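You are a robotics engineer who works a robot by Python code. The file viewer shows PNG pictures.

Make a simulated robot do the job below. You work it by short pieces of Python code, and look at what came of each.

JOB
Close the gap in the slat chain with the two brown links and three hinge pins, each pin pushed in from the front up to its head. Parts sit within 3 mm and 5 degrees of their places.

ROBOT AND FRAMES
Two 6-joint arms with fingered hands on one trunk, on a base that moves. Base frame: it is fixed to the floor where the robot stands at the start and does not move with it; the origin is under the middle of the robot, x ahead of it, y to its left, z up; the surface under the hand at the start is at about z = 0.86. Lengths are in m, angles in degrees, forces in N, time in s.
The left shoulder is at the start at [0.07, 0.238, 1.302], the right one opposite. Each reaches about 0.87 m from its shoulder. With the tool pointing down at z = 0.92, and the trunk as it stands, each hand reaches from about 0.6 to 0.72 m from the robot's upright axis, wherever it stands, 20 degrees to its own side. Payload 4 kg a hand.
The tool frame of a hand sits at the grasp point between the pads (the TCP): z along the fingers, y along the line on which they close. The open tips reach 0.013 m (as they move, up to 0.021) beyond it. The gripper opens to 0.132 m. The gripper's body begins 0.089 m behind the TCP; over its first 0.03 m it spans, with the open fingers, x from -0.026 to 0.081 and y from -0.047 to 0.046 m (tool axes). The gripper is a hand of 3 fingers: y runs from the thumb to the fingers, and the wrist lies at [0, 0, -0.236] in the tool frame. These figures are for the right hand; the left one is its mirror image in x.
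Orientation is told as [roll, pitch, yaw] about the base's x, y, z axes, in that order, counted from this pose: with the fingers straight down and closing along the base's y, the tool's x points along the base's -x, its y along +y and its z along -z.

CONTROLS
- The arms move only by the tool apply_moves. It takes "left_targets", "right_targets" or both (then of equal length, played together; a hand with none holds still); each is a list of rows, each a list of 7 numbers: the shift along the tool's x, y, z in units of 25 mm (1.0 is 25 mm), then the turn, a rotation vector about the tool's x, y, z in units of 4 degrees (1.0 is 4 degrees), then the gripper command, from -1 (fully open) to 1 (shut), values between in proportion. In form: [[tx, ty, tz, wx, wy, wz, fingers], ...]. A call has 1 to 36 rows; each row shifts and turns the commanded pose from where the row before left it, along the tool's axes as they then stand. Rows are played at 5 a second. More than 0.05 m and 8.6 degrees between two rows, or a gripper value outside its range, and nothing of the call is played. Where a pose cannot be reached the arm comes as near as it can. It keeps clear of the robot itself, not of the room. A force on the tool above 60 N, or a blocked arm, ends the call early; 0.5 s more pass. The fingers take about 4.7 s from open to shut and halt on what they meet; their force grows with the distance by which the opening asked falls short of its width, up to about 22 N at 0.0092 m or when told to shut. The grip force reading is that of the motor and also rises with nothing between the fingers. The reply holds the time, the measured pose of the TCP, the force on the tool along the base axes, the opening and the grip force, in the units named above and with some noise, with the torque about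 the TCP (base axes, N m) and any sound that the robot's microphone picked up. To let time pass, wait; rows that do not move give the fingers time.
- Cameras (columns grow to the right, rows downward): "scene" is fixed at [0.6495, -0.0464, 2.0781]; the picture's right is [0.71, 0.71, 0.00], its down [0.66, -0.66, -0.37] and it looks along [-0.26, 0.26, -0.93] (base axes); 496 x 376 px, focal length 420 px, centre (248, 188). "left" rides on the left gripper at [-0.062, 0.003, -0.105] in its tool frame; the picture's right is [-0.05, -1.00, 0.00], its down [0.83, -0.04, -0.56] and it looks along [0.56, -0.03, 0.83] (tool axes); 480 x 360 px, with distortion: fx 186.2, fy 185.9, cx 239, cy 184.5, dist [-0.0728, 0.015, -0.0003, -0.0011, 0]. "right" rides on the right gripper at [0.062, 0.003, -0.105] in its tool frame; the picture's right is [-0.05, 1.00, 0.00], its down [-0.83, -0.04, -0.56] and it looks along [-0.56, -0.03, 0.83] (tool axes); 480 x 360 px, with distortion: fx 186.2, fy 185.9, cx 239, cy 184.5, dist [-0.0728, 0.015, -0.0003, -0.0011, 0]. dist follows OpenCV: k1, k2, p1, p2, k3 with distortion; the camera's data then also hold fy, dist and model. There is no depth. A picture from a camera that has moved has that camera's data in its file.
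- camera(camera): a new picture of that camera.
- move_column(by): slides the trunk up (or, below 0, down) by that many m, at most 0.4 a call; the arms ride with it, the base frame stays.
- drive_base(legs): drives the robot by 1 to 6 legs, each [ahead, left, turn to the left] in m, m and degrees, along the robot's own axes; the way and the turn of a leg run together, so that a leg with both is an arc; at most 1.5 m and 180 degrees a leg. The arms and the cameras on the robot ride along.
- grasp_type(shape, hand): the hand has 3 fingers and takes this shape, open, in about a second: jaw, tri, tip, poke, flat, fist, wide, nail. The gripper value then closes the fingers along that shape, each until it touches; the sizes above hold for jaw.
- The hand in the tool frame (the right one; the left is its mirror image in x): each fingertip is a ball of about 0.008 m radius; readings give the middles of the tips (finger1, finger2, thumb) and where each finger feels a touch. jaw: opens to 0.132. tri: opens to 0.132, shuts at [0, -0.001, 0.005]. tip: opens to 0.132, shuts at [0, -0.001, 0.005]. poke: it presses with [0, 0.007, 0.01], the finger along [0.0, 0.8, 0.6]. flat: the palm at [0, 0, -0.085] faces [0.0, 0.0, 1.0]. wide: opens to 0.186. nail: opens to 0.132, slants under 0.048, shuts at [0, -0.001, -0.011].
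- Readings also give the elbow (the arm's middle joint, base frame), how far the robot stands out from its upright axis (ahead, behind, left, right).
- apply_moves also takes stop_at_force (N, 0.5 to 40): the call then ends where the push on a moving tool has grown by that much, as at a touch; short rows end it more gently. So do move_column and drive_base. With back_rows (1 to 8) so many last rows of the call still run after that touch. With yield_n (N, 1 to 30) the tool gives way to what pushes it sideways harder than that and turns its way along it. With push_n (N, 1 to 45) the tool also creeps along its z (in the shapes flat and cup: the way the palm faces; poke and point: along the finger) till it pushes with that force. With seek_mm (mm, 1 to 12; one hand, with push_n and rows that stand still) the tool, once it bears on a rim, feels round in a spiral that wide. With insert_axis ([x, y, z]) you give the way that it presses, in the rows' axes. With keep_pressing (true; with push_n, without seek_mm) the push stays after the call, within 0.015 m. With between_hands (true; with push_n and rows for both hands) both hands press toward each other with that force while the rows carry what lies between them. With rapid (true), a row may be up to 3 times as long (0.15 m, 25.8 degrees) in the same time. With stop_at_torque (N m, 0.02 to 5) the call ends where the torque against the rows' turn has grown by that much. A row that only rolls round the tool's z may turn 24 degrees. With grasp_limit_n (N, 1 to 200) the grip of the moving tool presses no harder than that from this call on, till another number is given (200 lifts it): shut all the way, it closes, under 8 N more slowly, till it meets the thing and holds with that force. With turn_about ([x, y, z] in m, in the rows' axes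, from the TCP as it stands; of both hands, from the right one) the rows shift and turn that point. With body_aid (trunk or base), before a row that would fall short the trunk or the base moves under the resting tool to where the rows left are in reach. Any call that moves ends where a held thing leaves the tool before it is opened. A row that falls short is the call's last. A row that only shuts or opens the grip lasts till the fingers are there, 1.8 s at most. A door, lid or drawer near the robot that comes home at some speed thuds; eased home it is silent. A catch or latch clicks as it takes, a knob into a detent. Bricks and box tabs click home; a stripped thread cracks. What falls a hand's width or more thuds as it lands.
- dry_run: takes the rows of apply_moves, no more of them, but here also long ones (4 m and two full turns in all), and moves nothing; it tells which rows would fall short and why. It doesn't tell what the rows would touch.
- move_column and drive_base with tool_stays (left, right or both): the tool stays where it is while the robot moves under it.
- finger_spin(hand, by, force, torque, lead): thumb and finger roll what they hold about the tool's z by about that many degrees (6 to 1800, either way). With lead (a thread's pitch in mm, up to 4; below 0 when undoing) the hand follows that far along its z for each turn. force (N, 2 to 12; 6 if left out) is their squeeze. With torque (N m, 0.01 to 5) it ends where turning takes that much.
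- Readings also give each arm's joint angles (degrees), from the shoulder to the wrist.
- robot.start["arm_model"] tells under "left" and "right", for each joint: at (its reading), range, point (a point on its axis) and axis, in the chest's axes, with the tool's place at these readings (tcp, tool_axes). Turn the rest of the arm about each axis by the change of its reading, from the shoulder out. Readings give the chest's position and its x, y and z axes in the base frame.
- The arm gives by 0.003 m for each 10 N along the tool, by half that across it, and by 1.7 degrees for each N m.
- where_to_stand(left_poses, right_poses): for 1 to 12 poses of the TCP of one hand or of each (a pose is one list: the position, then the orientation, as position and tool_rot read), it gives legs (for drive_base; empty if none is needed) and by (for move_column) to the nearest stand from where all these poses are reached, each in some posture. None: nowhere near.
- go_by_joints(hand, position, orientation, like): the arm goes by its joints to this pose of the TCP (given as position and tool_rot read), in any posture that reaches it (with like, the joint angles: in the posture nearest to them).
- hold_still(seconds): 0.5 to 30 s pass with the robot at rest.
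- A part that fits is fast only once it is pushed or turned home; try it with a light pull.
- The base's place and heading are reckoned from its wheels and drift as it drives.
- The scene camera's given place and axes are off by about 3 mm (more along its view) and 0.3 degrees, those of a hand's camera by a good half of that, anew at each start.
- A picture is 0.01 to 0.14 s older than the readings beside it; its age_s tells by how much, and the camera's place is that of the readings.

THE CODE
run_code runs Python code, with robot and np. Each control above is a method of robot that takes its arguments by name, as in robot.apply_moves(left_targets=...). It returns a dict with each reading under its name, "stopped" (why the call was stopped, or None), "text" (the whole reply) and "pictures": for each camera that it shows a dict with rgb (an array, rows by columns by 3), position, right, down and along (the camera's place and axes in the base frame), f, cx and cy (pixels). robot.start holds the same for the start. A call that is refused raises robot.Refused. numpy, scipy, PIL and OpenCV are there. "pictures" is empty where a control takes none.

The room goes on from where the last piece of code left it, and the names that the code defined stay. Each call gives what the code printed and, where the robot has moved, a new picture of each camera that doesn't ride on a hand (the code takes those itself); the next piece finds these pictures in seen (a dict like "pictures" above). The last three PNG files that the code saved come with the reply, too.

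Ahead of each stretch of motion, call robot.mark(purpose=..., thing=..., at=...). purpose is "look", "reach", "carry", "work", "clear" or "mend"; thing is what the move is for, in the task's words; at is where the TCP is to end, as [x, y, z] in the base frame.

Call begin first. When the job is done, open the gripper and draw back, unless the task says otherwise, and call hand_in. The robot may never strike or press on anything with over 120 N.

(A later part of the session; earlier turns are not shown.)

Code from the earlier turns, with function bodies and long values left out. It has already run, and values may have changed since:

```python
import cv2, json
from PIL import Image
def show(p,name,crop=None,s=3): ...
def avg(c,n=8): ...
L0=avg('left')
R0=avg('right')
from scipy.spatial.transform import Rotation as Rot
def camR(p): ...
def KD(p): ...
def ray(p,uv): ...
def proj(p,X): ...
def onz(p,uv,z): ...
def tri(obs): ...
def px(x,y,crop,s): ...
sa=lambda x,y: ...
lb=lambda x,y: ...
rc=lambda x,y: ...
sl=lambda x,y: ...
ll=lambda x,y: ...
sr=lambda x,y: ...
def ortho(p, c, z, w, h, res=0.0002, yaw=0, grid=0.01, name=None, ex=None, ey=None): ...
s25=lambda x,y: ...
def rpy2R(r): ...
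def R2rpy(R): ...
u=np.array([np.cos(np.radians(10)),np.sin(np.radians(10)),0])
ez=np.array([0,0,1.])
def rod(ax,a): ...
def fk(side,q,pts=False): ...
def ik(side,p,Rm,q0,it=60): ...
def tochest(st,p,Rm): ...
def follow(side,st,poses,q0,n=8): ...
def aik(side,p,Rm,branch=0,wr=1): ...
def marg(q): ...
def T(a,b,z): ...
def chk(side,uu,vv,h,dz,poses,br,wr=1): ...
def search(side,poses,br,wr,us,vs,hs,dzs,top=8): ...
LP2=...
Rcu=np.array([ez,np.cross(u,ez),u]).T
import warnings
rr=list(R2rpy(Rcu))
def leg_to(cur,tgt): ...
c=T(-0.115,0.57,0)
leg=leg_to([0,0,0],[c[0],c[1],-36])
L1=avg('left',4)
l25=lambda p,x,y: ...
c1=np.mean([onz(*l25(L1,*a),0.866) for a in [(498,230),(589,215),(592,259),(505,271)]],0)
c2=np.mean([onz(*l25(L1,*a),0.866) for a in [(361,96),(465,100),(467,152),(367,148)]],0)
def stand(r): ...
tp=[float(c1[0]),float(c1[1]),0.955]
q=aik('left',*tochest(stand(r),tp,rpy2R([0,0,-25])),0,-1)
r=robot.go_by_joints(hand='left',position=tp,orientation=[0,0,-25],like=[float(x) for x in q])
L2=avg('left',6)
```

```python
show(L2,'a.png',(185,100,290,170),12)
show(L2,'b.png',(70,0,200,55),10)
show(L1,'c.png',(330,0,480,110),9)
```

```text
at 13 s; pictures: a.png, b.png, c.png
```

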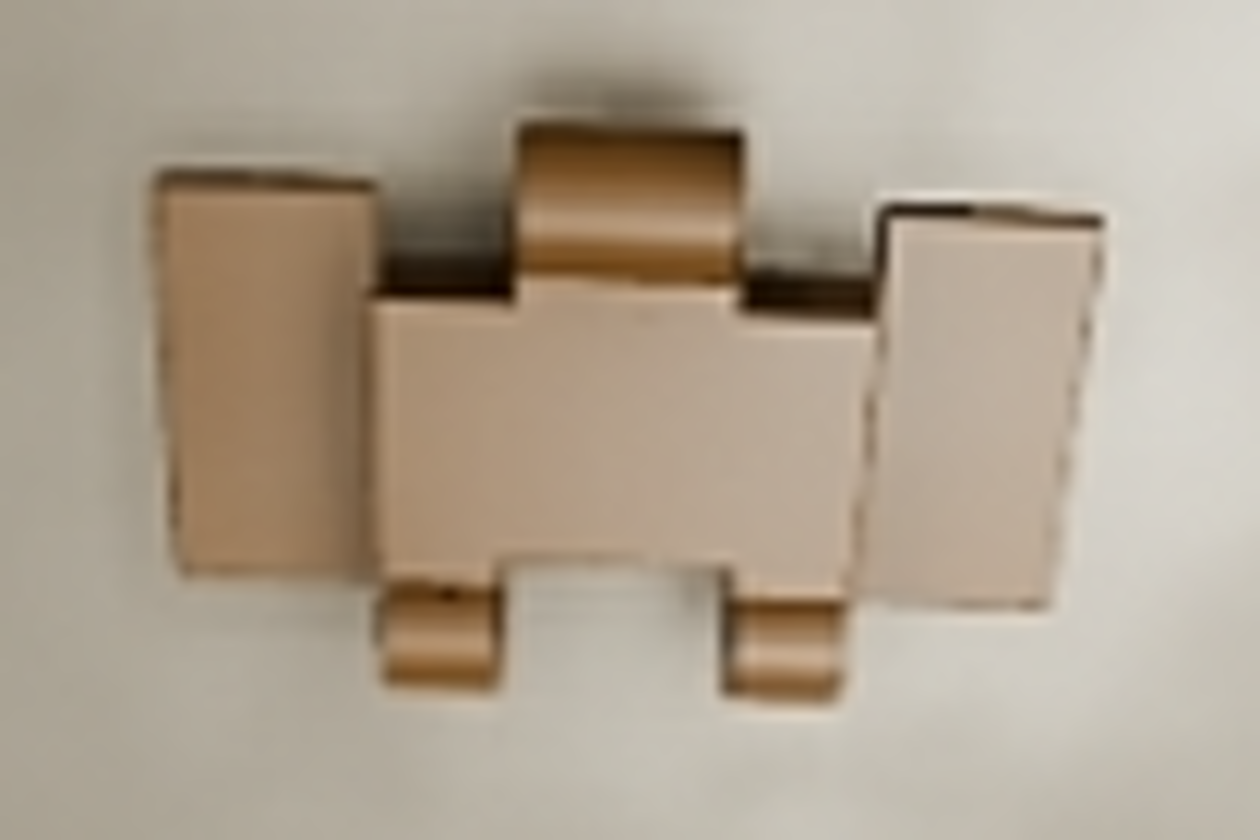

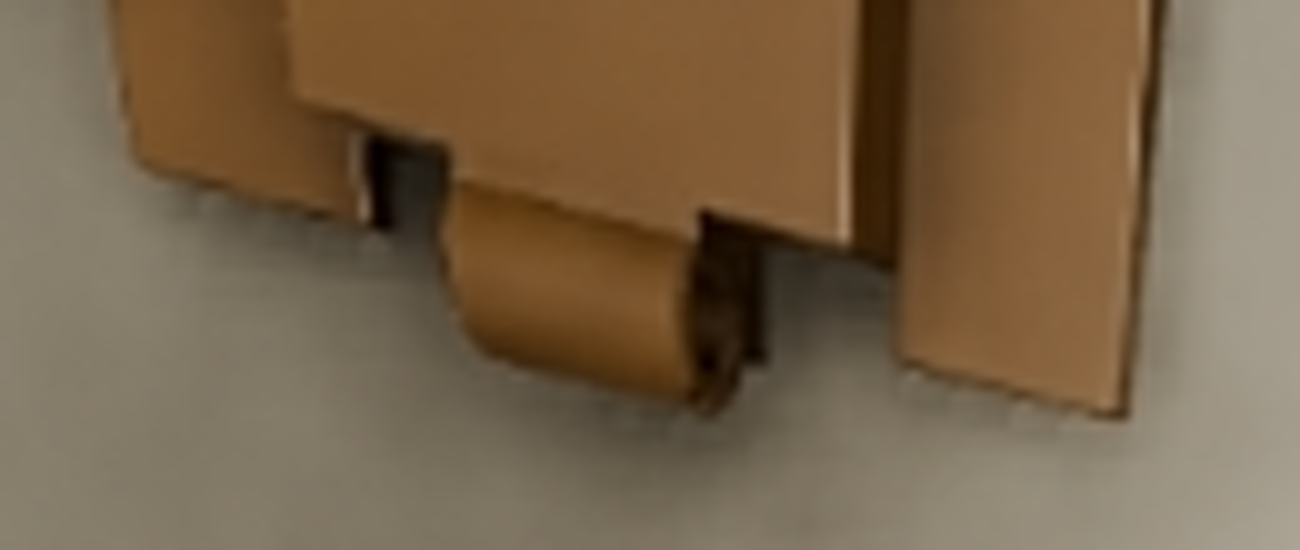

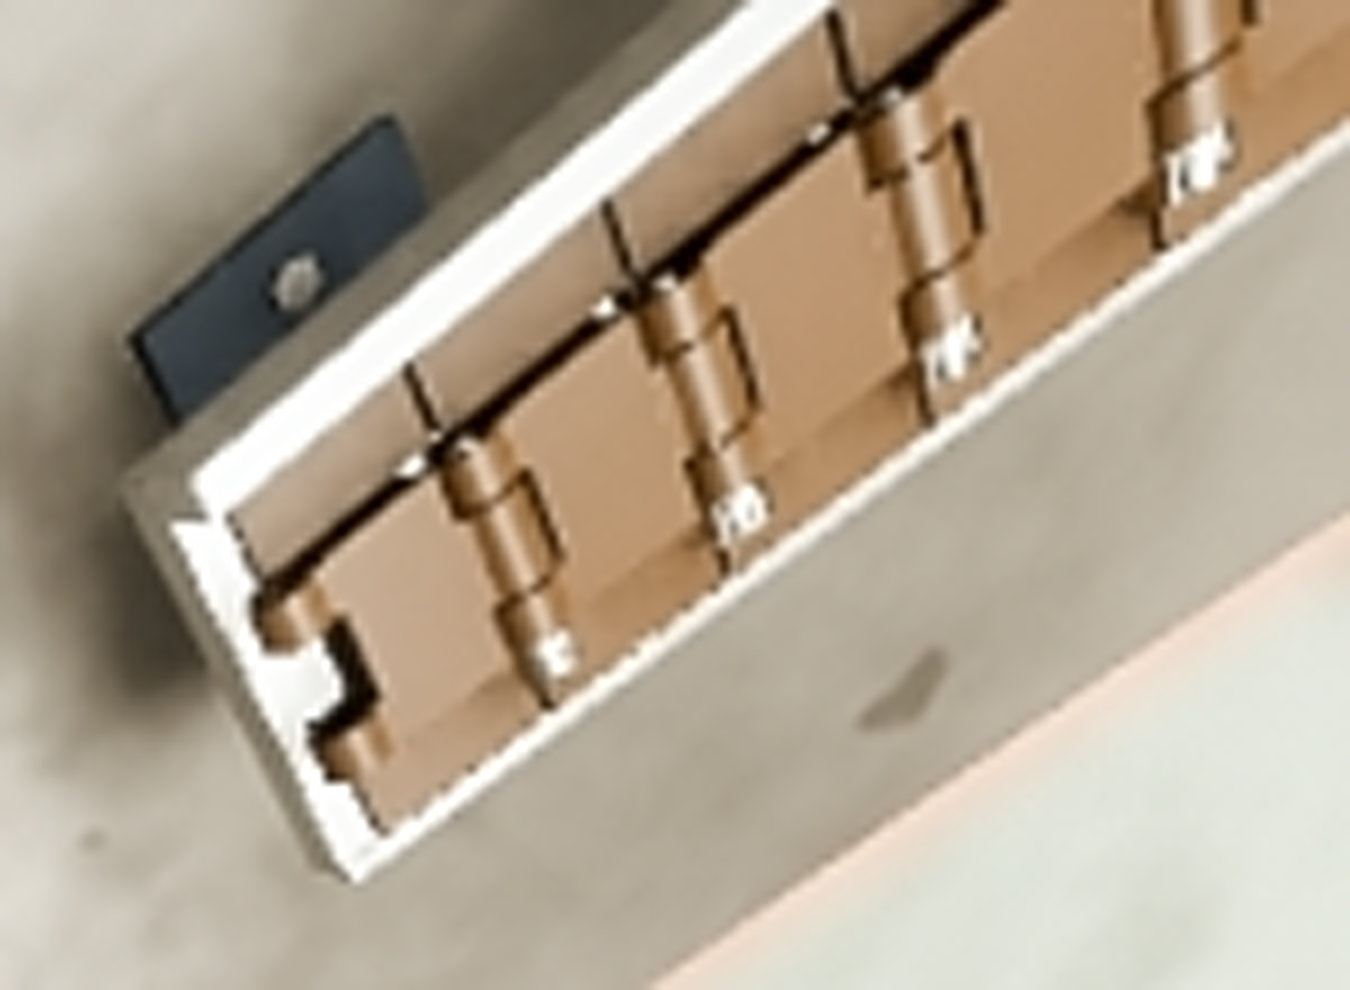

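```python
import time,os
print(os.cpu_count())
G=dict(W=41.25,Ls=18.4,t=3.5,Bw=21,Bl=11.5,H=15,Kc=10,Ko=10.6,r=6.0,hz=9.5,Nl=14.5,Wn=21.6,P=38.1,rb=3.5)
def link_prims(g):
    W,Ls,t,Bw,Bl,H,Kc,Ko,r,hz,Nl,Wn,P,rb=[g[k] for k in 'W Ls t Bw Bl H Kc Ko r hz Nl Wn P rb'.split()]
    B=lambda grp,a0,a1,b0,b1,z1:('b',grp,(min(a0,a1),b0,0),(max(a0,a1),b1,z1))
    pr=[B(0,-Bw,Bw,-Bl,Bl,H),B(0,-Kc,Kc,-Nl,0,H),B(0,-Kc,Kc,-Ls,0,t),('c',3,-Kc,Kc,-P/2,hz,r,rb)]
    for s,gp in [(1,1),(-1,2)]:
        pr+=[B(gp,s*Wn,s*W,-Ls,Ls,t),B(gp,s*Ko,s*W,-Bl+.01,Ls,t),B(0,s*Ko,s*Bw,0,Nl,H),('c',3+gp,min(s*Ko,s*Bw),max(s*Ko,s*Bw),P/2,hz,r,rb)]
    return pr
def slab(o,inv,lo,hi):
    t0=[];t1=[]
    for k in range(3):
        a=np.float32(lo[k]-o[k])*inv[k];b=np.float32(hi[k]-o[k])*inv[k];t0.append(np.minimum(a,b));t1.append(np.maximum(a,b))
    tn=np.maximum(np.maximum(t0[0],t0[1]),t0[2]);tf=np.minimum(np.minimum(t1[0],t1[1]),t1[2])
    return tn,tf,t0
def cast(o,D,objs):
    # o (m), D 3xN ; objs: (pos m,R,prims mm)
    N=D.shape[1];dep=np.full(N,1e9,np.float32);lab=np.zeros(N,np.int32)
    for oi,(pos,Rm,prims) in enumerate(objs):
        ol=Rm.T@(o-pos)*1000;d=(Rm.T.astype(np.float32)@D);inv=1/d
        los=[p[2] if p[0]=='b' else (p[2],p[4]-p[6],p[5]-p[6]) for p in prims];his=[p[3] if p[0]=='b' else (p[3],p[4]+p[6],p[5]+p[6]) for p in prims]
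        tn,tf,_=slab(ol,inv,np.min(los,0),np.max(his,0));idx=np.nonzero((tn<tf)&(tf>0))[0]
        if not len(idx): continue
        d=np.ascontiguousarray(d[:,idx]);inv=np.ascontiguousarray(inv[:,idx]);de=dep[idx];la=lab[idx]
        for p in prims:
            base=1+oi*200+p[1]*20
            if p[0]=='b':
                tn,tf,t0=slab(ol,inv,p[2],p[3]);h=np.nonzero((tn<tf)&(tn<de)&(tn>0))[0]
                f=np.where(t0[2][h]==tn[h],4,np.where(t0[1][h]==tn[h],2+(d[1][h]>0),0+(d[0][h]>0)))
                de[h]=tn[h];la[h]=base+f
            else:
                _,_,a0,a1,cb,cz,rr_,rb=p;ob=np.float32(ol[1]-cb);oz=np.float32(ol[2]-cz)
                A=d[1]**2+d[2]**2;cr=ob*d[2]-oz*d[1];disc=A*np.float32(rr_**2)-cr**2;h=np.nonzero(disc>0)[0]
                A=A[h];Bq=ob*d[1][h]+oz*d[2][h];sq=np.sqrt(disc[h]);c0=(-Bq-sq)/A;c1=(-Bq+sq)/A
                a=(a0-ol[0])*inv[0][h];b=(a1-ol[0])*inv[0][h];s0=np.minimum(a,b);s1=np.maximum(a,b)
                tn=np.maximum(c0,s0);tf=np.minimum(c1,s1);k=(tn<tf)&(tn<de[h])&(tn>0);h=h[k];tn=tn[k]
                yb=ob+tn*d[1][h];zb=oz+tn*d[2][h]
                f=np.where(s0[k]>c0[k],np.where(yb**2+zb**2<rb**2,1,0),2+((np.arctan2(zb,yb)+np.pi)/(2*np.pi)*15.999).astype(int))
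                de[h]=tn;la[h]=base+f
        dep[idx]=de;lab[idx]=la
    return lab,dep
class View:
    def __init__(s,p,roi,mask=None,ss=8,hp=2.0,sig=0.45):
        s.p=p;s.roi=roi;x0,y0,x1,y1=roi;s.h=y1-y0;s.w=x1-x0;s.ss=ss;s.hp=hp;s.sig=sig
        rg=np.random.default_rng(0);jj,ii=np.meshgrid(np.arange(x0,x1),np.arange(y0,y1));k=np.arange(ss)
        ox=(k/ss+rg.random(jj.shape)[...,None])%1-.5;oy=(k*{5:2,8:3,13:5}[ss]/ss+rg.random(jj.shape)[...,None])%1-.5
        uv=np.stack([jj[...,None]+ox,ii[...,None]+oy],-1).reshape(-1,1,2);K,Dd=KD(p)
        n=cv2.undistortPointsIter(uv,K,Dd,None,None,(3,30,1e-8)).reshape(-1,2)
        s.D=(camR(p)@np.c_[n,np.ones(len(n))].T).astype(np.float32)
        s.img=p['rgb'][y0:y1,x0:x1].astype(np.float32)
        s.m=np.ones((s.h,s.w),np.float32) if mask is None else mask[y0:y1,x0:x1].astype(np.float32)
        s.mb=cv2.GaussianBlur(s.m,(0,0),hp)+1e-6;s.pix=np.repeat(np.arange(s.h*s.w),ss);s.I=s.F(s.img)
    def F(s,x):
        m=s.m[...,None];return (x-0.93*cv2.GaussianBlur(x*m,(0,0),s.hp).reshape(x.shape)/s.mb[...,None])*m
    def psf(s,x): return cv2.GaussianBlur(x,(5,5),s.sig).reshape(x.shape)
    def colours(s,objs):
        lab,_=cast(s.p['position'],s.D,objs);us,inv=np.unique(lab,return_inverse=True);n=len(us)
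        C=(np.bincount(s.pix*n+inv,minlength=s.h*s.w*n)/s.ss).astype(np.float32).reshape(s.h,s.w,n)
        C2=C.reshape(-1,n);c0=(C2.T**2@s.img.reshape(-1,3))/(C2**2).sum(0)[:,None]
        A=s.F(s.psf(C)).reshape(-1,n);lam=0.05
        col=np.linalg.solve(A.T@A+lam*np.eye(n),A.T@s.I.reshape(-1,3)+lam*c0)
        s.col=np.full((len(objs)*200+1,3),60,np.float32);s.col[us]=col
    def render(s,objs):
        lab,_=cast(s.p['position'],s.D,objs);return s.psf(s.col[lab].reshape(s.h,s.w,s.ss,3).mean(2))
    def res(s,objs): return (s.F(s.render(objs))-s.I).ravel()
    def pic(s,objs,sc=8):
        s.colours(objs);im=np.vstack([s.img*(0.5+0.5*s.m[...,None]),s.render(objs)]);return cv2.resize(np.clip(im,0,255).astype(np.uint8),None,fx=sc,fy=sc,interpolation=cv2.INTER_CUBIC)
def fit(views,scene,x,free,it=8,prior={},step=0.25,verbose=True):
    x=dict(x);x0=dict(x)
    for k in range(it):
        rs=[];Js=[]
        for vi,V in enumerate(views):
            ob=scene(x,vi);V.colours(ob);r0=V.res(ob);J=[]
            for f in free:
                xa=dict(x);xa[f]+=step;xb=dict(x);xb[f]-=step
                J.append((V.res(scene(xa,vi))-V.res(scene(xb,vi)))/(2*step))
            rs.append(r0);Js.append(np.array(J).T)
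        r0=np.concatenate(rs);J=np.vstack(Js).astype(float);w=1/(1+(r0/15)**2)/20**2
        Hh=J.T@(J*w[:,None]);g=J.T@(w*r0)
        for i,f in enumerate(free):
            sg=prior.get(f,20.);Hh[i,i]+=1/sg**2;g[i]+=(x[f]-x0[f])/sg**2
        dx=-np.linalg.solve(Hh,g)*1.3;dx=np.clip(dx,-1.5,1.5)
        for i,f in enumerate(free): x[f]+=dx[i]
        if np.abs(dx).max()<0.02: break
    sd=np.sqrt(np.diag(np.linalg.inv(Hh)))
    if verbose: print('it',k,'rms %.2f'%r0.std(),'last %.2f'%np.abs(dx).max(),' '.join('%s=%.2f(%.2f)'%(f,x[f],s_) for f,s_ in zip(free,sd)))
    return x
def pose(x,n): return np.array([x[n+'x'],x[n+'y'],x[n+'z']])/1000,Rot.from_euler('xyz',[x.get(n+'r',0),x.get(n+'p',0),x[n+'w']],degrees=True).as_matrix()
# first: point triangulation
a2=lambda x,y:(L2,px(x,y,(185,100),12))
pts2=[(158,185),(1103,226),(1050,608),(181,577)];pts1=[(498,230),(589,215),(592,259),(505,271)]
for z in [0.862,0.866,0.87]:
    c=np.array([onz(*a2(*a),z) for a in pts2]);print(z,c.mean(0),np.linalg.norm(c-np.roll(c,1,0),axis=1),np.degrees(np.arctan2(*(c[0]+c[3]-c[1]-c[2])[[1,0]])))
```

```text
2
0.862 [0.4224 0.7487 0.862 ] [0.0361 0.0817 0.0358 0.0824] 65.57339107588957
0.866 [0.4236 0.7482 0.866 ] [0.0354 0.0801 0.0351 0.0807] 65.57339107588956
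0.87 [0.4248 0.7477 0.87  ] [0.0347 0.0784 0.0344 0.079 ] 65.57339107588956
at 13 s; pictures: none, as the robot has not moved
```

```python
x=dict(G,Ax=423,Ay=748.5,Az=860,Aw=65.5,Bx=558,By=780,Bw=-127.6,ox=0,oy=0,oz=0)
Vs=[View(L2,(190,104,284,165)),View(L2,(75,1,195,48)),View(L1,(138,28,245,116))]
def sc(x,vi):
    x=dict(x,Bz=x['Az']);pr=link_prims(x);o=np.array([x['ox'],x['oy'],x['oz']])/1000*(vi==2)
    return [(pose(x,n)[0]+o,pose(x,n)[1],pr) for n in [['A'],['B'],['A','B']][vi]]
t0=time.time()
x=fit(Vs,sc,x,'Ax Ay Az Aw Bx By Bw ox oy'.split(),it=8)
x=fit(Vs,sc,x,'Ax Ay Az Aw Bx By Bw ox oy oz W Ls t Bw Bl H Kc Ko r hz Nl Wn'.split(),it=10,prior=dict(oz=0.3))
print(time.time()-t0)
xl=x
for V,n,i in zip(Vs,'abc',range(3)): Image.fromarray(V.pic(sc(x,i),7)).save(n+'.png')
```

```text
it 7 rms 9.34 last 0.07 Ax=422.52(0.02) Ay=748.70(0.03) Az=859.64(0.06) Aw=65.25(0.02) Bx=557.62(0.06) By=781.07(0.07) Bw=-127.57(0.07) ox=0.61(0.07) oy=-0.45(0.07)
it 9 rms 9.12 last 1.27 Ax=422.54(0.04) Ay=748.75(0.05) Az=859.50(0.11) Aw=65.29(0.03) Bx=557.84(0.06) By=781.51(0.07) Bw=-127.57(14.14) ox=0.37(0.07) oy=-0.94(0.08) oz=0.32(0.15) W=40.94(0.07) Ls=18.50(0.04) t=4.88(0.12) Bw=-127.57(14.14) Bl=11.88(0.05) H=14.47(0.16) Kc=9.53(0.07) Ko=10.29(0.48) r=6.08(0.03) hz=9.00(0.13) Nl=14.17(0.04) Wn=21.61(0.06)
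13.533952713012695
at 13 s; pictures: a.png, b.png, c.png
```

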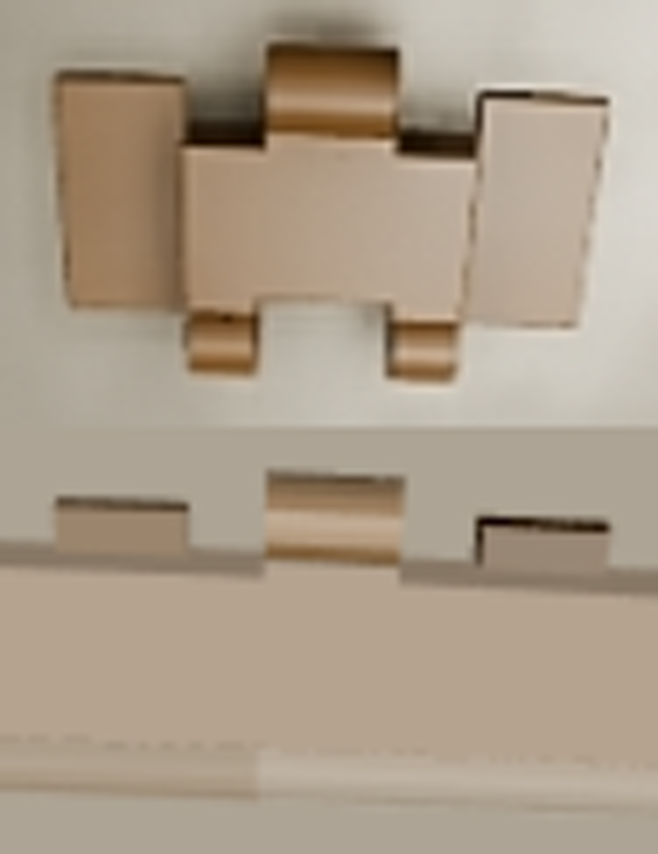

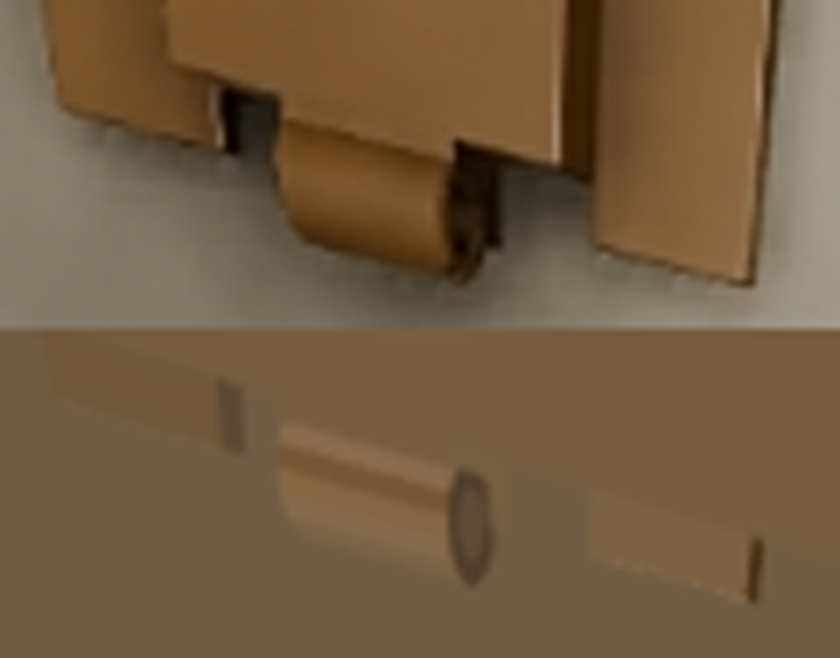

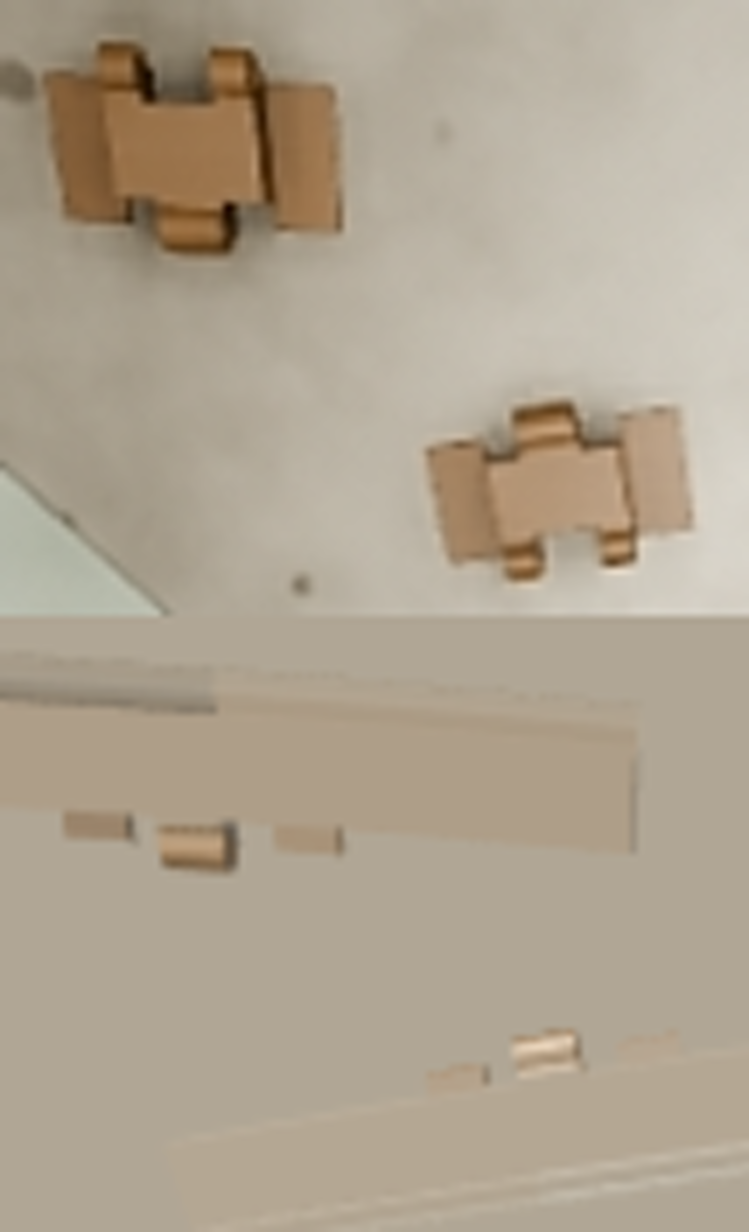

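```python
x=dict(G,l1x=422.5,l1y=748.7,l1z=859.6,l1w=65.3,l2x=557.7,l2y=781,l2w=-127.6,ox=0,oy=0,oz=0)
def sc(x,vi):
    x=dict(x,l2z=x['l1z']);pr=link_prims(x);o=np.array([x['ox'],x['oy'],x['oz']])/1000*(vi==2)
    return [(pose(x,n)[0]+o,pose(x,n)[1],pr) for n in [['l1'],['l2'],['l1','l2']][vi]]
x=fit(Vs,sc,x,'l1x l1y l1z l1w l2x l2y l2w ox oy'.split(),it=8)
x=fit(Vs,sc,x,'l1x l1y l1z l1w l2x l2y l2w ox oy oz W Ls t Bw Bl H Kc Ko r hz Nl Wn P'.split(),it=12,prior=dict(oz=0.1))
xl=x
for V,n,i in zip(Vs,'abc',range(3)): Image.fromarray(V.pic(sc(x,i),7)).save(n+'.png')
```

```text
it 7 rms 7.81 last 0.09 l1x=422.63(0.02) l1y=748.70(0.02) l1z=860.01(0.05) l1w=65.22(0.02) l2x=557.45(0.04) l2y=780.85(0.04) l2w=-126.99(0.07) ox=0.76(0.04) oy=-0.66(0.05)
it 11 rms 6.89 last 0.07 l1x=422.97(0.02) l1y=748.72(0.02) l1z=859.97(0.08) l1w=65.25(0.02) l2x=557.57(0.05) l2y=781.04(0.05) l2w=-126.40(0.08) ox=0.84(0.04) oy=-0.94(0.05) oz=0.02(0.08) W=41.49(0.05) Ls=18.09(0.03) t=3.84(0.09) Bw=20.94(0.04) Bl=11.70(0.03) H=14.07(0.09) Kc=9.18(0.05) Ko=10.65(0.04) r=6.15(0.03) hz=9.64(0.10) Nl=14.02(0.03) Wn=21.75(0.04) P=38.55(0.04)
at 13 s; pictures: a.png, b.png, c.png
```

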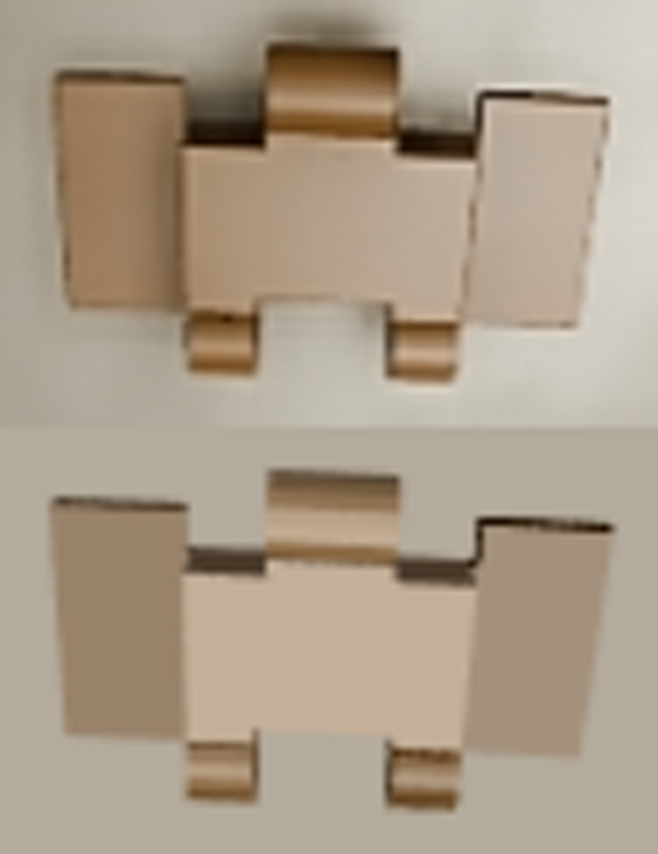

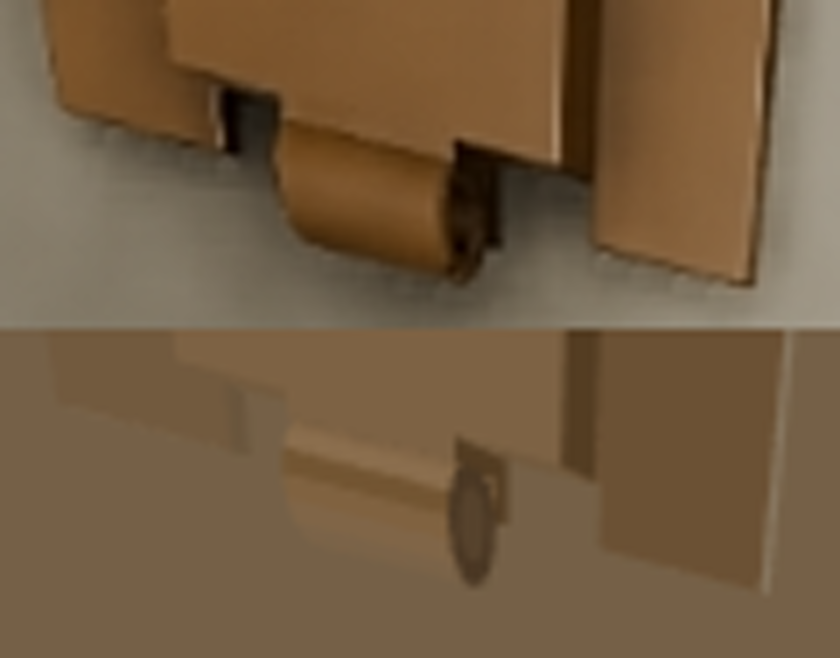

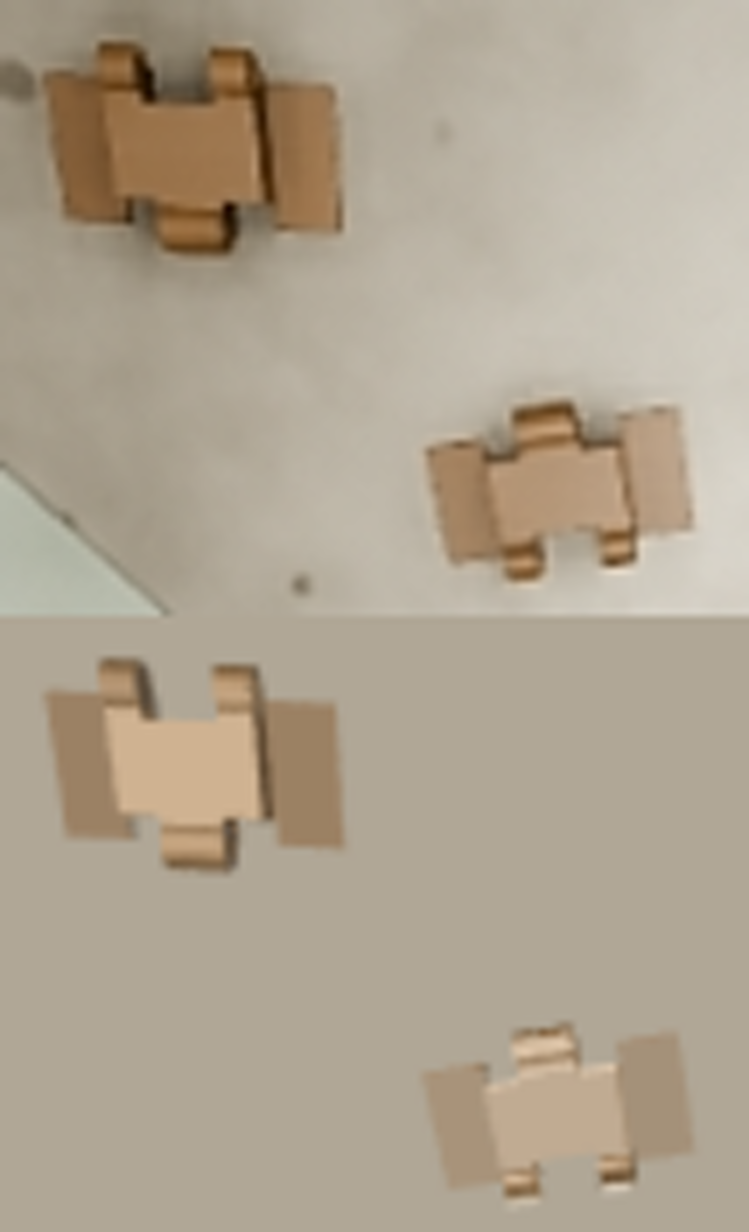

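```python
def state(side,n=6):
    rs=[robot.camera(camera=side) for i in range(n)]
    ps=[r['pictures'][side] for r in rs]
    p=dict(ps[-1]); p['rgb']=np.mean([q['rgb'].astype(float) for q in ps],0)
    for k in ['position','right','down','along']: p[k]=np.mean([q[k] for q in ps],0)
    p['rs']=rs
    return p
p=state('left');print(p['rs'][0].keys());print(p['rs'][0]['text'])
for r_ in p['rs']: print(r_.get('left_position'),r_.get('left_tool_rot'),r_['pictures']['left']['position'],r_['pictures']['left']['along'])
```

```text
dict_keys(['stopped', 'text', 'taken', 'pictures'])
taken
None None [0.4816 0.7221 1.0598] [-0.5131  0.2076 -0.8328]
None None [0.4816 0.7221 1.0598] [-0.5131  0.2076 -0.8328]
None None [0.4816 0.7221 1.0598] [-0.5131  0.2076 -0.8328]
None None [0.4816 0.7221 1.0598] [-0.5131  0.2076 -0.8328]
None None [0.4816 0.7221 1.0598] [-0.5131  0.2076 -0.8328]
None None [0.4816 0.7221 1.0598] [-0.5131  0.2076 -0.8328]
at 13 s; pictures: none, as the robot has not moved
```

```python
def TP(r,s): return np.array(r[s+'_position']),rpy2R(r[s+'_tool_rot'])
for p,(t,Rm) in [(L0,TP(robot.start,'left')),(L1,(np.array([0.4041, 0.7045, 1.2119]),rpy2R([0.0, 0.3, -35.7]))),(L2,TP(r,'left')),(R0,TP(robot.start,'right'))]:
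    print(Rm.T@(p['position']-t),(Rm.T@camR(p)).T.ravel())
def intool(p,t,Rm):
    q=dict(p);q['position']=Rm.T@(p['position']-t)
    for k in ['right','down','along']: q[k]=Rm.T@p[k]
    return q
def sph_outline(p,c,rad,n=60):
    d=c-p['position'];L=np.linalg.norm(d);d=d/L;a=np.cross(d,[0.3,0.5,0.1]);a/=np.linalg.norm(a);b=np.cross(d,a)
    th=np.linspace(0,2*np.pi,n);rr_=rad*L/np.sqrt(L*L-rad*rad)
    return c+rr_*(np.cos(th)[:,None]*a+np.sin(th)[:,None]*b)
def overlay(p,curves,crop,s,name=None,dots=False,gamma=1):
    im=255*(np.clip(p['rgb'][crop[1]:crop[3],crop[0]:crop[2]],0,255)/255)**gamma
    im=cv2.resize(im.astype(np.uint8),None,fx=s,fy=s,interpolation=cv2.INTER_CUBIC)
    for c in curves:
        uv=(proj(p,c)-crop[:2]+.5)*s-.5
        if dots:
            for a in uv: cv2.circle(im,tuple(np.round(a).astype(int)),1,(255,0,0),-1)
        else: cv2.polylines(im,[np.round(uv*16).astype(np.int32)],False,(0,255,255),1,cv2.LINE_AA,4)
    if name: Image.fromarray(im).save(name)
    return im
pl=intool(L2,*TP(r,'left'));cs=[sph_outline(pl,np.array(c),0.008) for c in r['left_fingertips']]
Image.fromarray(np.hstack([overlay(pl,cs,(95,125,160,205),10,dots=True,gamma=.7),overlay(pl,cs,(320,140,385,220),10,dots=True,gamma=.7)])).save('a.png')
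pl=intool(R0,*TP(robot.start,'right'));cs=[sph_outline(pl,np.array(c),0.008) for c in r['right_fingertips']]
Image.fromarray(np.hstack([overlay(pl,cs,(95,140,160,220),10,dots=True,gamma=.7),overlay(pl,cs,(320,125,385,205),10,dots=True,gamma=.7)])).save('b.png')
```

```text
[-0.0612  0.0042 -0.1046] [-0.0519 -0.9987  0.0001  0.8296 -0.0432 -0.5567  0.5559 -0.0288  0.8307]
[-0.0619  0.0022 -0.1052] [-0.0522 -0.9986 -0.0015  0.8324 -0.0427 -0.5525  0.5517 -0.0301  0.8335]
[-0.0598  0.0032 -0.1064] [-0.0558 -0.9984  0.0044  0.8306 -0.0489 -0.5548  0.5541 -0.0273  0.832 ]
[ 0.0618  0.0027 -0.1049] [-0.0511  0.9987  0.0001 -0.83   -0.0424 -0.5562 -0.5554 -0.0285  0.8311]
at 13 s; pictures: a.png, b.png
```

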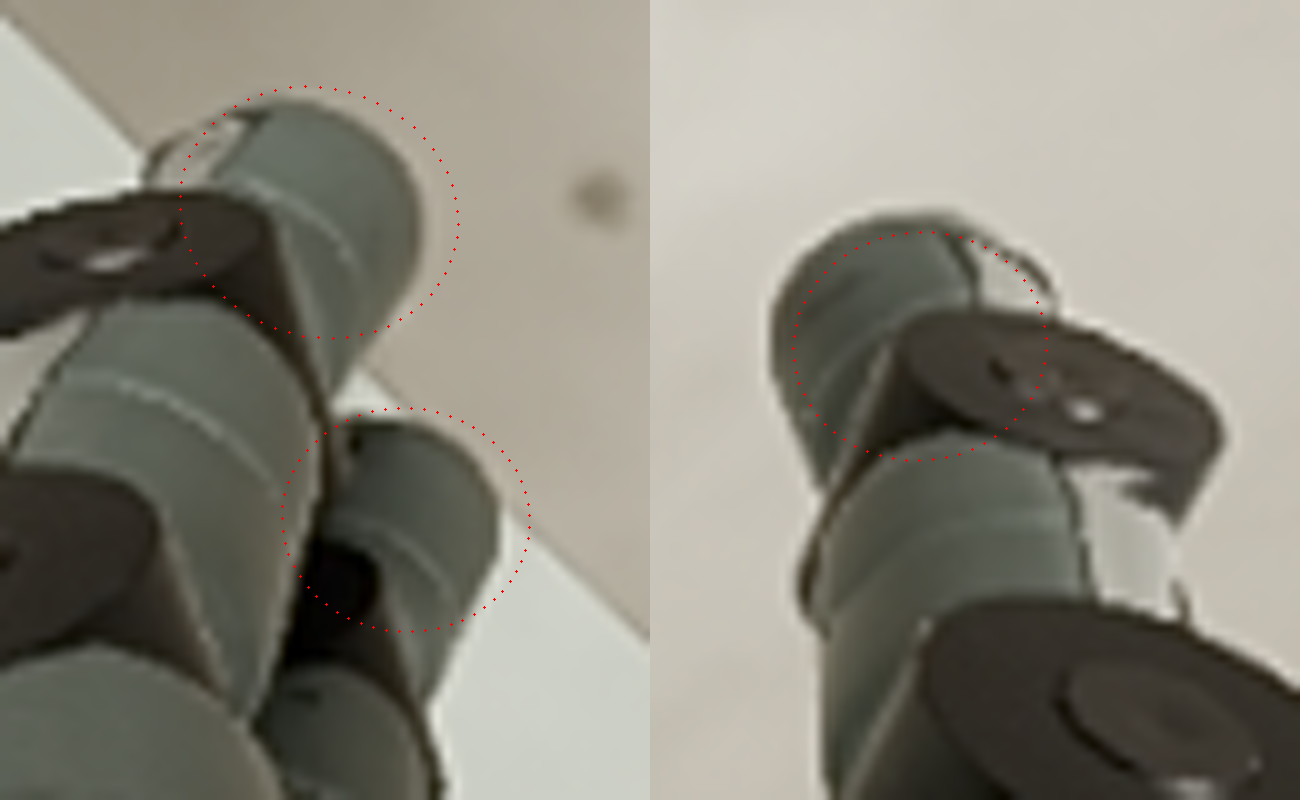

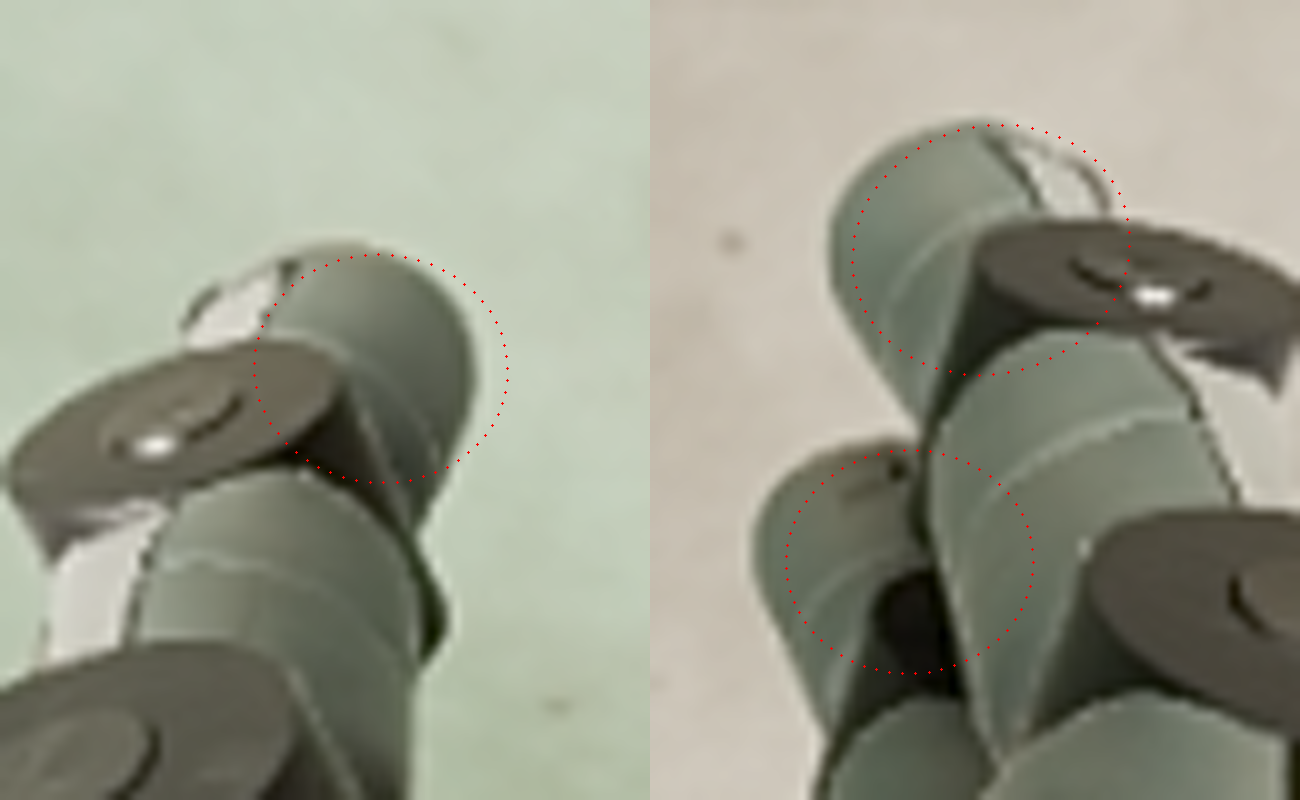

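```python
def orth(M): a,b,c=np.linalg.svd(M);return a@c
MC={'left':orth(np.array([[-0.0519,-0.9987,0],[0.8303,-0.0432,-0.5557],[0.555,-0.0288,0.8314]]).T),
    'right':orth(np.array([[-0.0515,0.9987,0],[-0.8303,-0.0428,-0.5557],[-0.555,-0.0286,0.8314]]).T)}
MP={'left':np.array([-0.0617,0.003,-0.105]),'right':np.array([0.0617,0.003,-0.105])}
MO={'left':np.array([0,-0.0012,0.]),'right':np.array([0,0.0023,0.])}
def look(side,n=4):
    p=avg(side,n);Rm=camR(p)@MC[side].T;t=p['position']-Rm@MP[side]
    p['position']=p['position']+Rm@MO[side];p['t']=t;p['R']=Rm;return p
def cur(side):
    p=look(side,1);return p['t'],p['R']
GR={'left':-1.,'right':-1.}
gv=lambda w:float(np.clip(1-2*w/0.132,-1,1))
def rows_from(poses,gs):
    out=[]
    for (p0,Ra),(p1,Rb),g in zip(poses[:-1],poses[1:],gs):
        out.append([float(a) for a in np.r_[Ra.T@(p1-p0)/0.025,np.degrees(Rot.from_matrix(Ra.T@Rb).as_rotvec())/4,g]])
    return out
def ease(n):
    w=np.minimum(np.minimum(np.arange(n)+.6,np.arange(n)[::-1]+.6),max(1,n/4));return np.r_[0,np.cumsum(w)/w.sum()]
def path(start,end,n,via=[],rv=None,rs=(0,1)):
    from math import comb
    cp=[start[0]]+[np.array(a) for a in via]+[np.array(end[0])];m=len(cp)-1
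    if rv is None: rv=Rot.from_matrix(end[1]@start[1].T).as_rotvec()
    return [(sum(comb(m,k)*s**k*(1-s)**(m-k)*cp[k] for k in range(m+1)),Rot.from_rotvec(rv*np.clip((s-rs[0])/(rs[1]-rs[0]),0,1)).as_matrix()@start[1]) for s in ease(n)]
def brief(r,side):
    print('\n'.join(l for l in r['text'].split('\n') if not l.startswith(('right_' if side=='left' else 'left_','trunk','robot x','stands','chest ax'))))
def play(side,rows,quiet=False,**kw):
    global r
    r=robot.apply_moves(**{side+'_targets':rows},**kw);GR[side]=rows[-1][6]
    if not quiet: brief(r,side)
    return r
def go(side,p,Rm,n,g=None,via=[],hold=0,rs=(0,1),**kw):
    g=GR[side] if g is None else g;st=cur(side)
    ps=path(st,(p,st[1] if Rm is None else Rm),n,via,rs=rs)
    return play(side,rows_from(ps,[g]*n)+[[0,0,0,0,0,0,g]]*hold,**kw)
print(cur('left')[0],R2rpy(cur('left')[1]))
p1,R1=pose(xl,'l1');tg=p1+R1@[0,0.0015,0];tg[2]=0.892
robot.mark(purpose='reach',thing='first brown link',at=[float(tg[0]),float(tg[1]),0.885])
go('left',tg,rpy2R([0,0,xl['l1w']-90]),14,g=gv(0.056))
L3=look('left');print(tg,L3['t'],R2rpy(L3['R']));show(L3,'a.png',(140,110,340,260),6)
```

```text
[0.4247 0.7453 0.9546] [ -0.0448  -0.1499 -25.0765]
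time_s: 16.1
left_position: [0.4229, 0.7486, 0.8929]
left_tool_rot: [-0.2, 0.0, -24.6]
left_ft_force: [-0.3, 0.0, 1.2]
left_moment: [0.01, 0.0, -0.03]
left_gripper_width: 0.0559
left_gripper_force: 0.2
left_shape: jaw
left_fingertips: [[-0.0125, 0.0362, 0.0051], [0.0127, 0.0355, 0.0053], [0.0001, -0.0367, 0.0041]]
left_joint angles: [-5.6, 54.5, 0.0, 91.2, 54.6, -85.0, 102.0]
left_elbow: [0.1535, 0.9171, 1.1746]
left joints allow a turn about the tool's z of: [270.0, -70.0]
chest position: [-0.2001, 0.5575, 1.3616]
[0.4216 0.7494 0.892 ] [0.4219 0.7481 0.8919] [ -0.179   -0.0178 -24.6484]
at 16 s; pictures: scene, a.png
```

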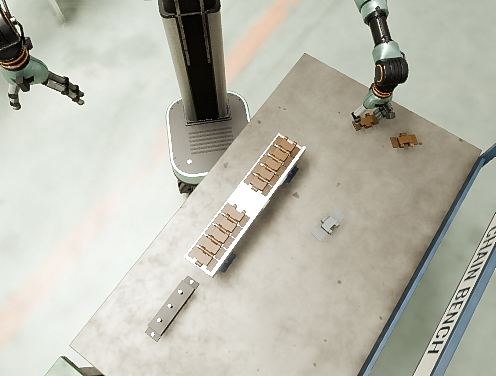

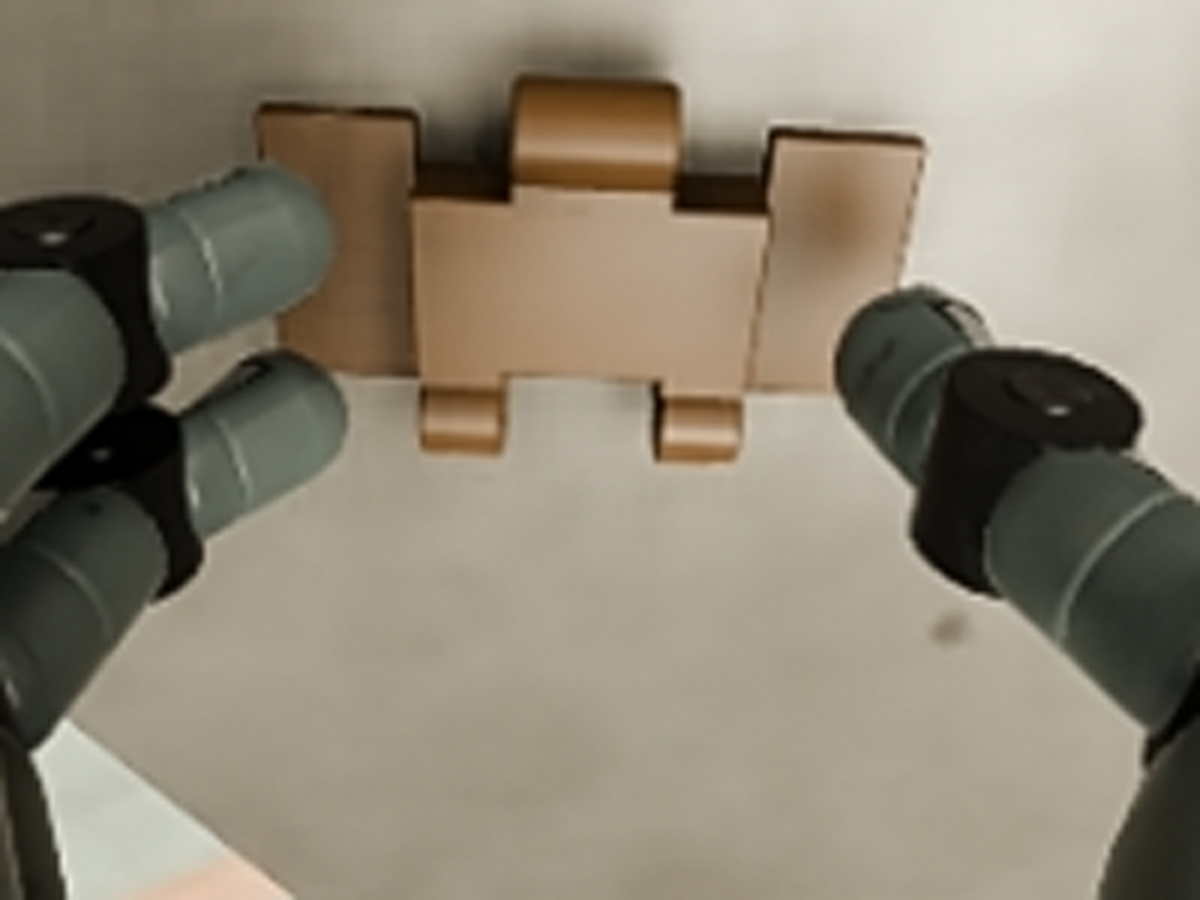

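```python
def fmask(p,dil=2,polys=[]):
    im=cv2.GaussianBlur(p['rgb'].astype(np.float32),(0,0),0.8)
    m=((im[...,1]>im[...,0]+1)).astype(np.uint8)
    m=cv2.morphologyEx(m,cv2.MORPH_OPEN,np.ones((3,3),np.uint8))
    for pl in polys: cv2.fillPoly(m,[np.round(np.array(pl)).astype(np.int32)],1)
    return cv2.dilate(m,cv2.getStructuringElement(cv2.MORPH_ELLIPSE,(2*dil+1,2*dil+1)))==0
def fixmount(p,side):
    p=dict(p);Rm=camR(p)@MC[side].T;p['t']=p['position']-Rm@MP[side];p['R']=Rm;p['position']=p['position']+Rm@MO[side];return p
L2c=fixmount(L2,'left');L1c=fixmount(L1,'left');L0c=fixmount(L0,'left');R0c=fixmount(R0,'right')
V3=View(L3,(176,116,300,192),fmask(L3,3,[[(295,165),(330,165),(330,210),(290,210)]]))
Vs=[V3,View(L2c,(190,104,284,165)),View(L1c,(192,80,245,116))]
x=dict(xl)
def sc(x,vi):
    o=np.array([x['ox'],x['oy'],0])/1000*(vi==2);return [(pose(x,'l1')[0]+o,pose(x,'l1')[1],link_prims(x))]
x=fit(Vs,sc,dict(x,l1x=422.5,l1y=747.6),'l1x l1y l1z l1w ox oy'.split(),it=8)
x=fit(Vs,sc,x,'l1x l1y l1z l1w ox oy W Ls t Bw Bl H Kc Ko r hz Nl Wn P'.split(),it=14)
x3=x
Image.fromarray(V3.pic(sc(x,0),7)).save('a.png')
show(R0,'b.png',(430,40,480,130),12)
o=(0,0)
print([onz(*rc(*a),z) for a,z in [((1408,312),0.932),((1235,740),0.932)]])
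```

```text
it 7 rms 9.80 last 0.08 l1x=422.39(0.02) l1y=747.64(0.01) l1z=859.50(0.04) l1w=65.19(0.02) ox=1.02(0.04) oy=-1.88(0.05)
it 13 rms 8.17 last 0.36 l1x=422.04(0.02) l1y=747.83(0.02) l1z=856.43(0.06) l1w=65.14(0.02) ox=2.14(0.04) oy=-2.37(0.05) W=41.76(0.05) Ls=18.28(0.03) t=5.45(0.09) Bw=21.15(0.03) Bl=11.51(0.03) H=14.78(0.06) Kc=9.34(0.04) Ko=10.55(0.02) r=6.45(0.02) hz=11.49(0.06) Nl=14.52(0.35) Wn=22.21(0.03) P=38.13(0.02)
[array([0.3507, 0.0156, 0.932 ]), array([0.4315, 0.0308, 0.932 ])]
at 16 s; pictures: a.png, b.png
```

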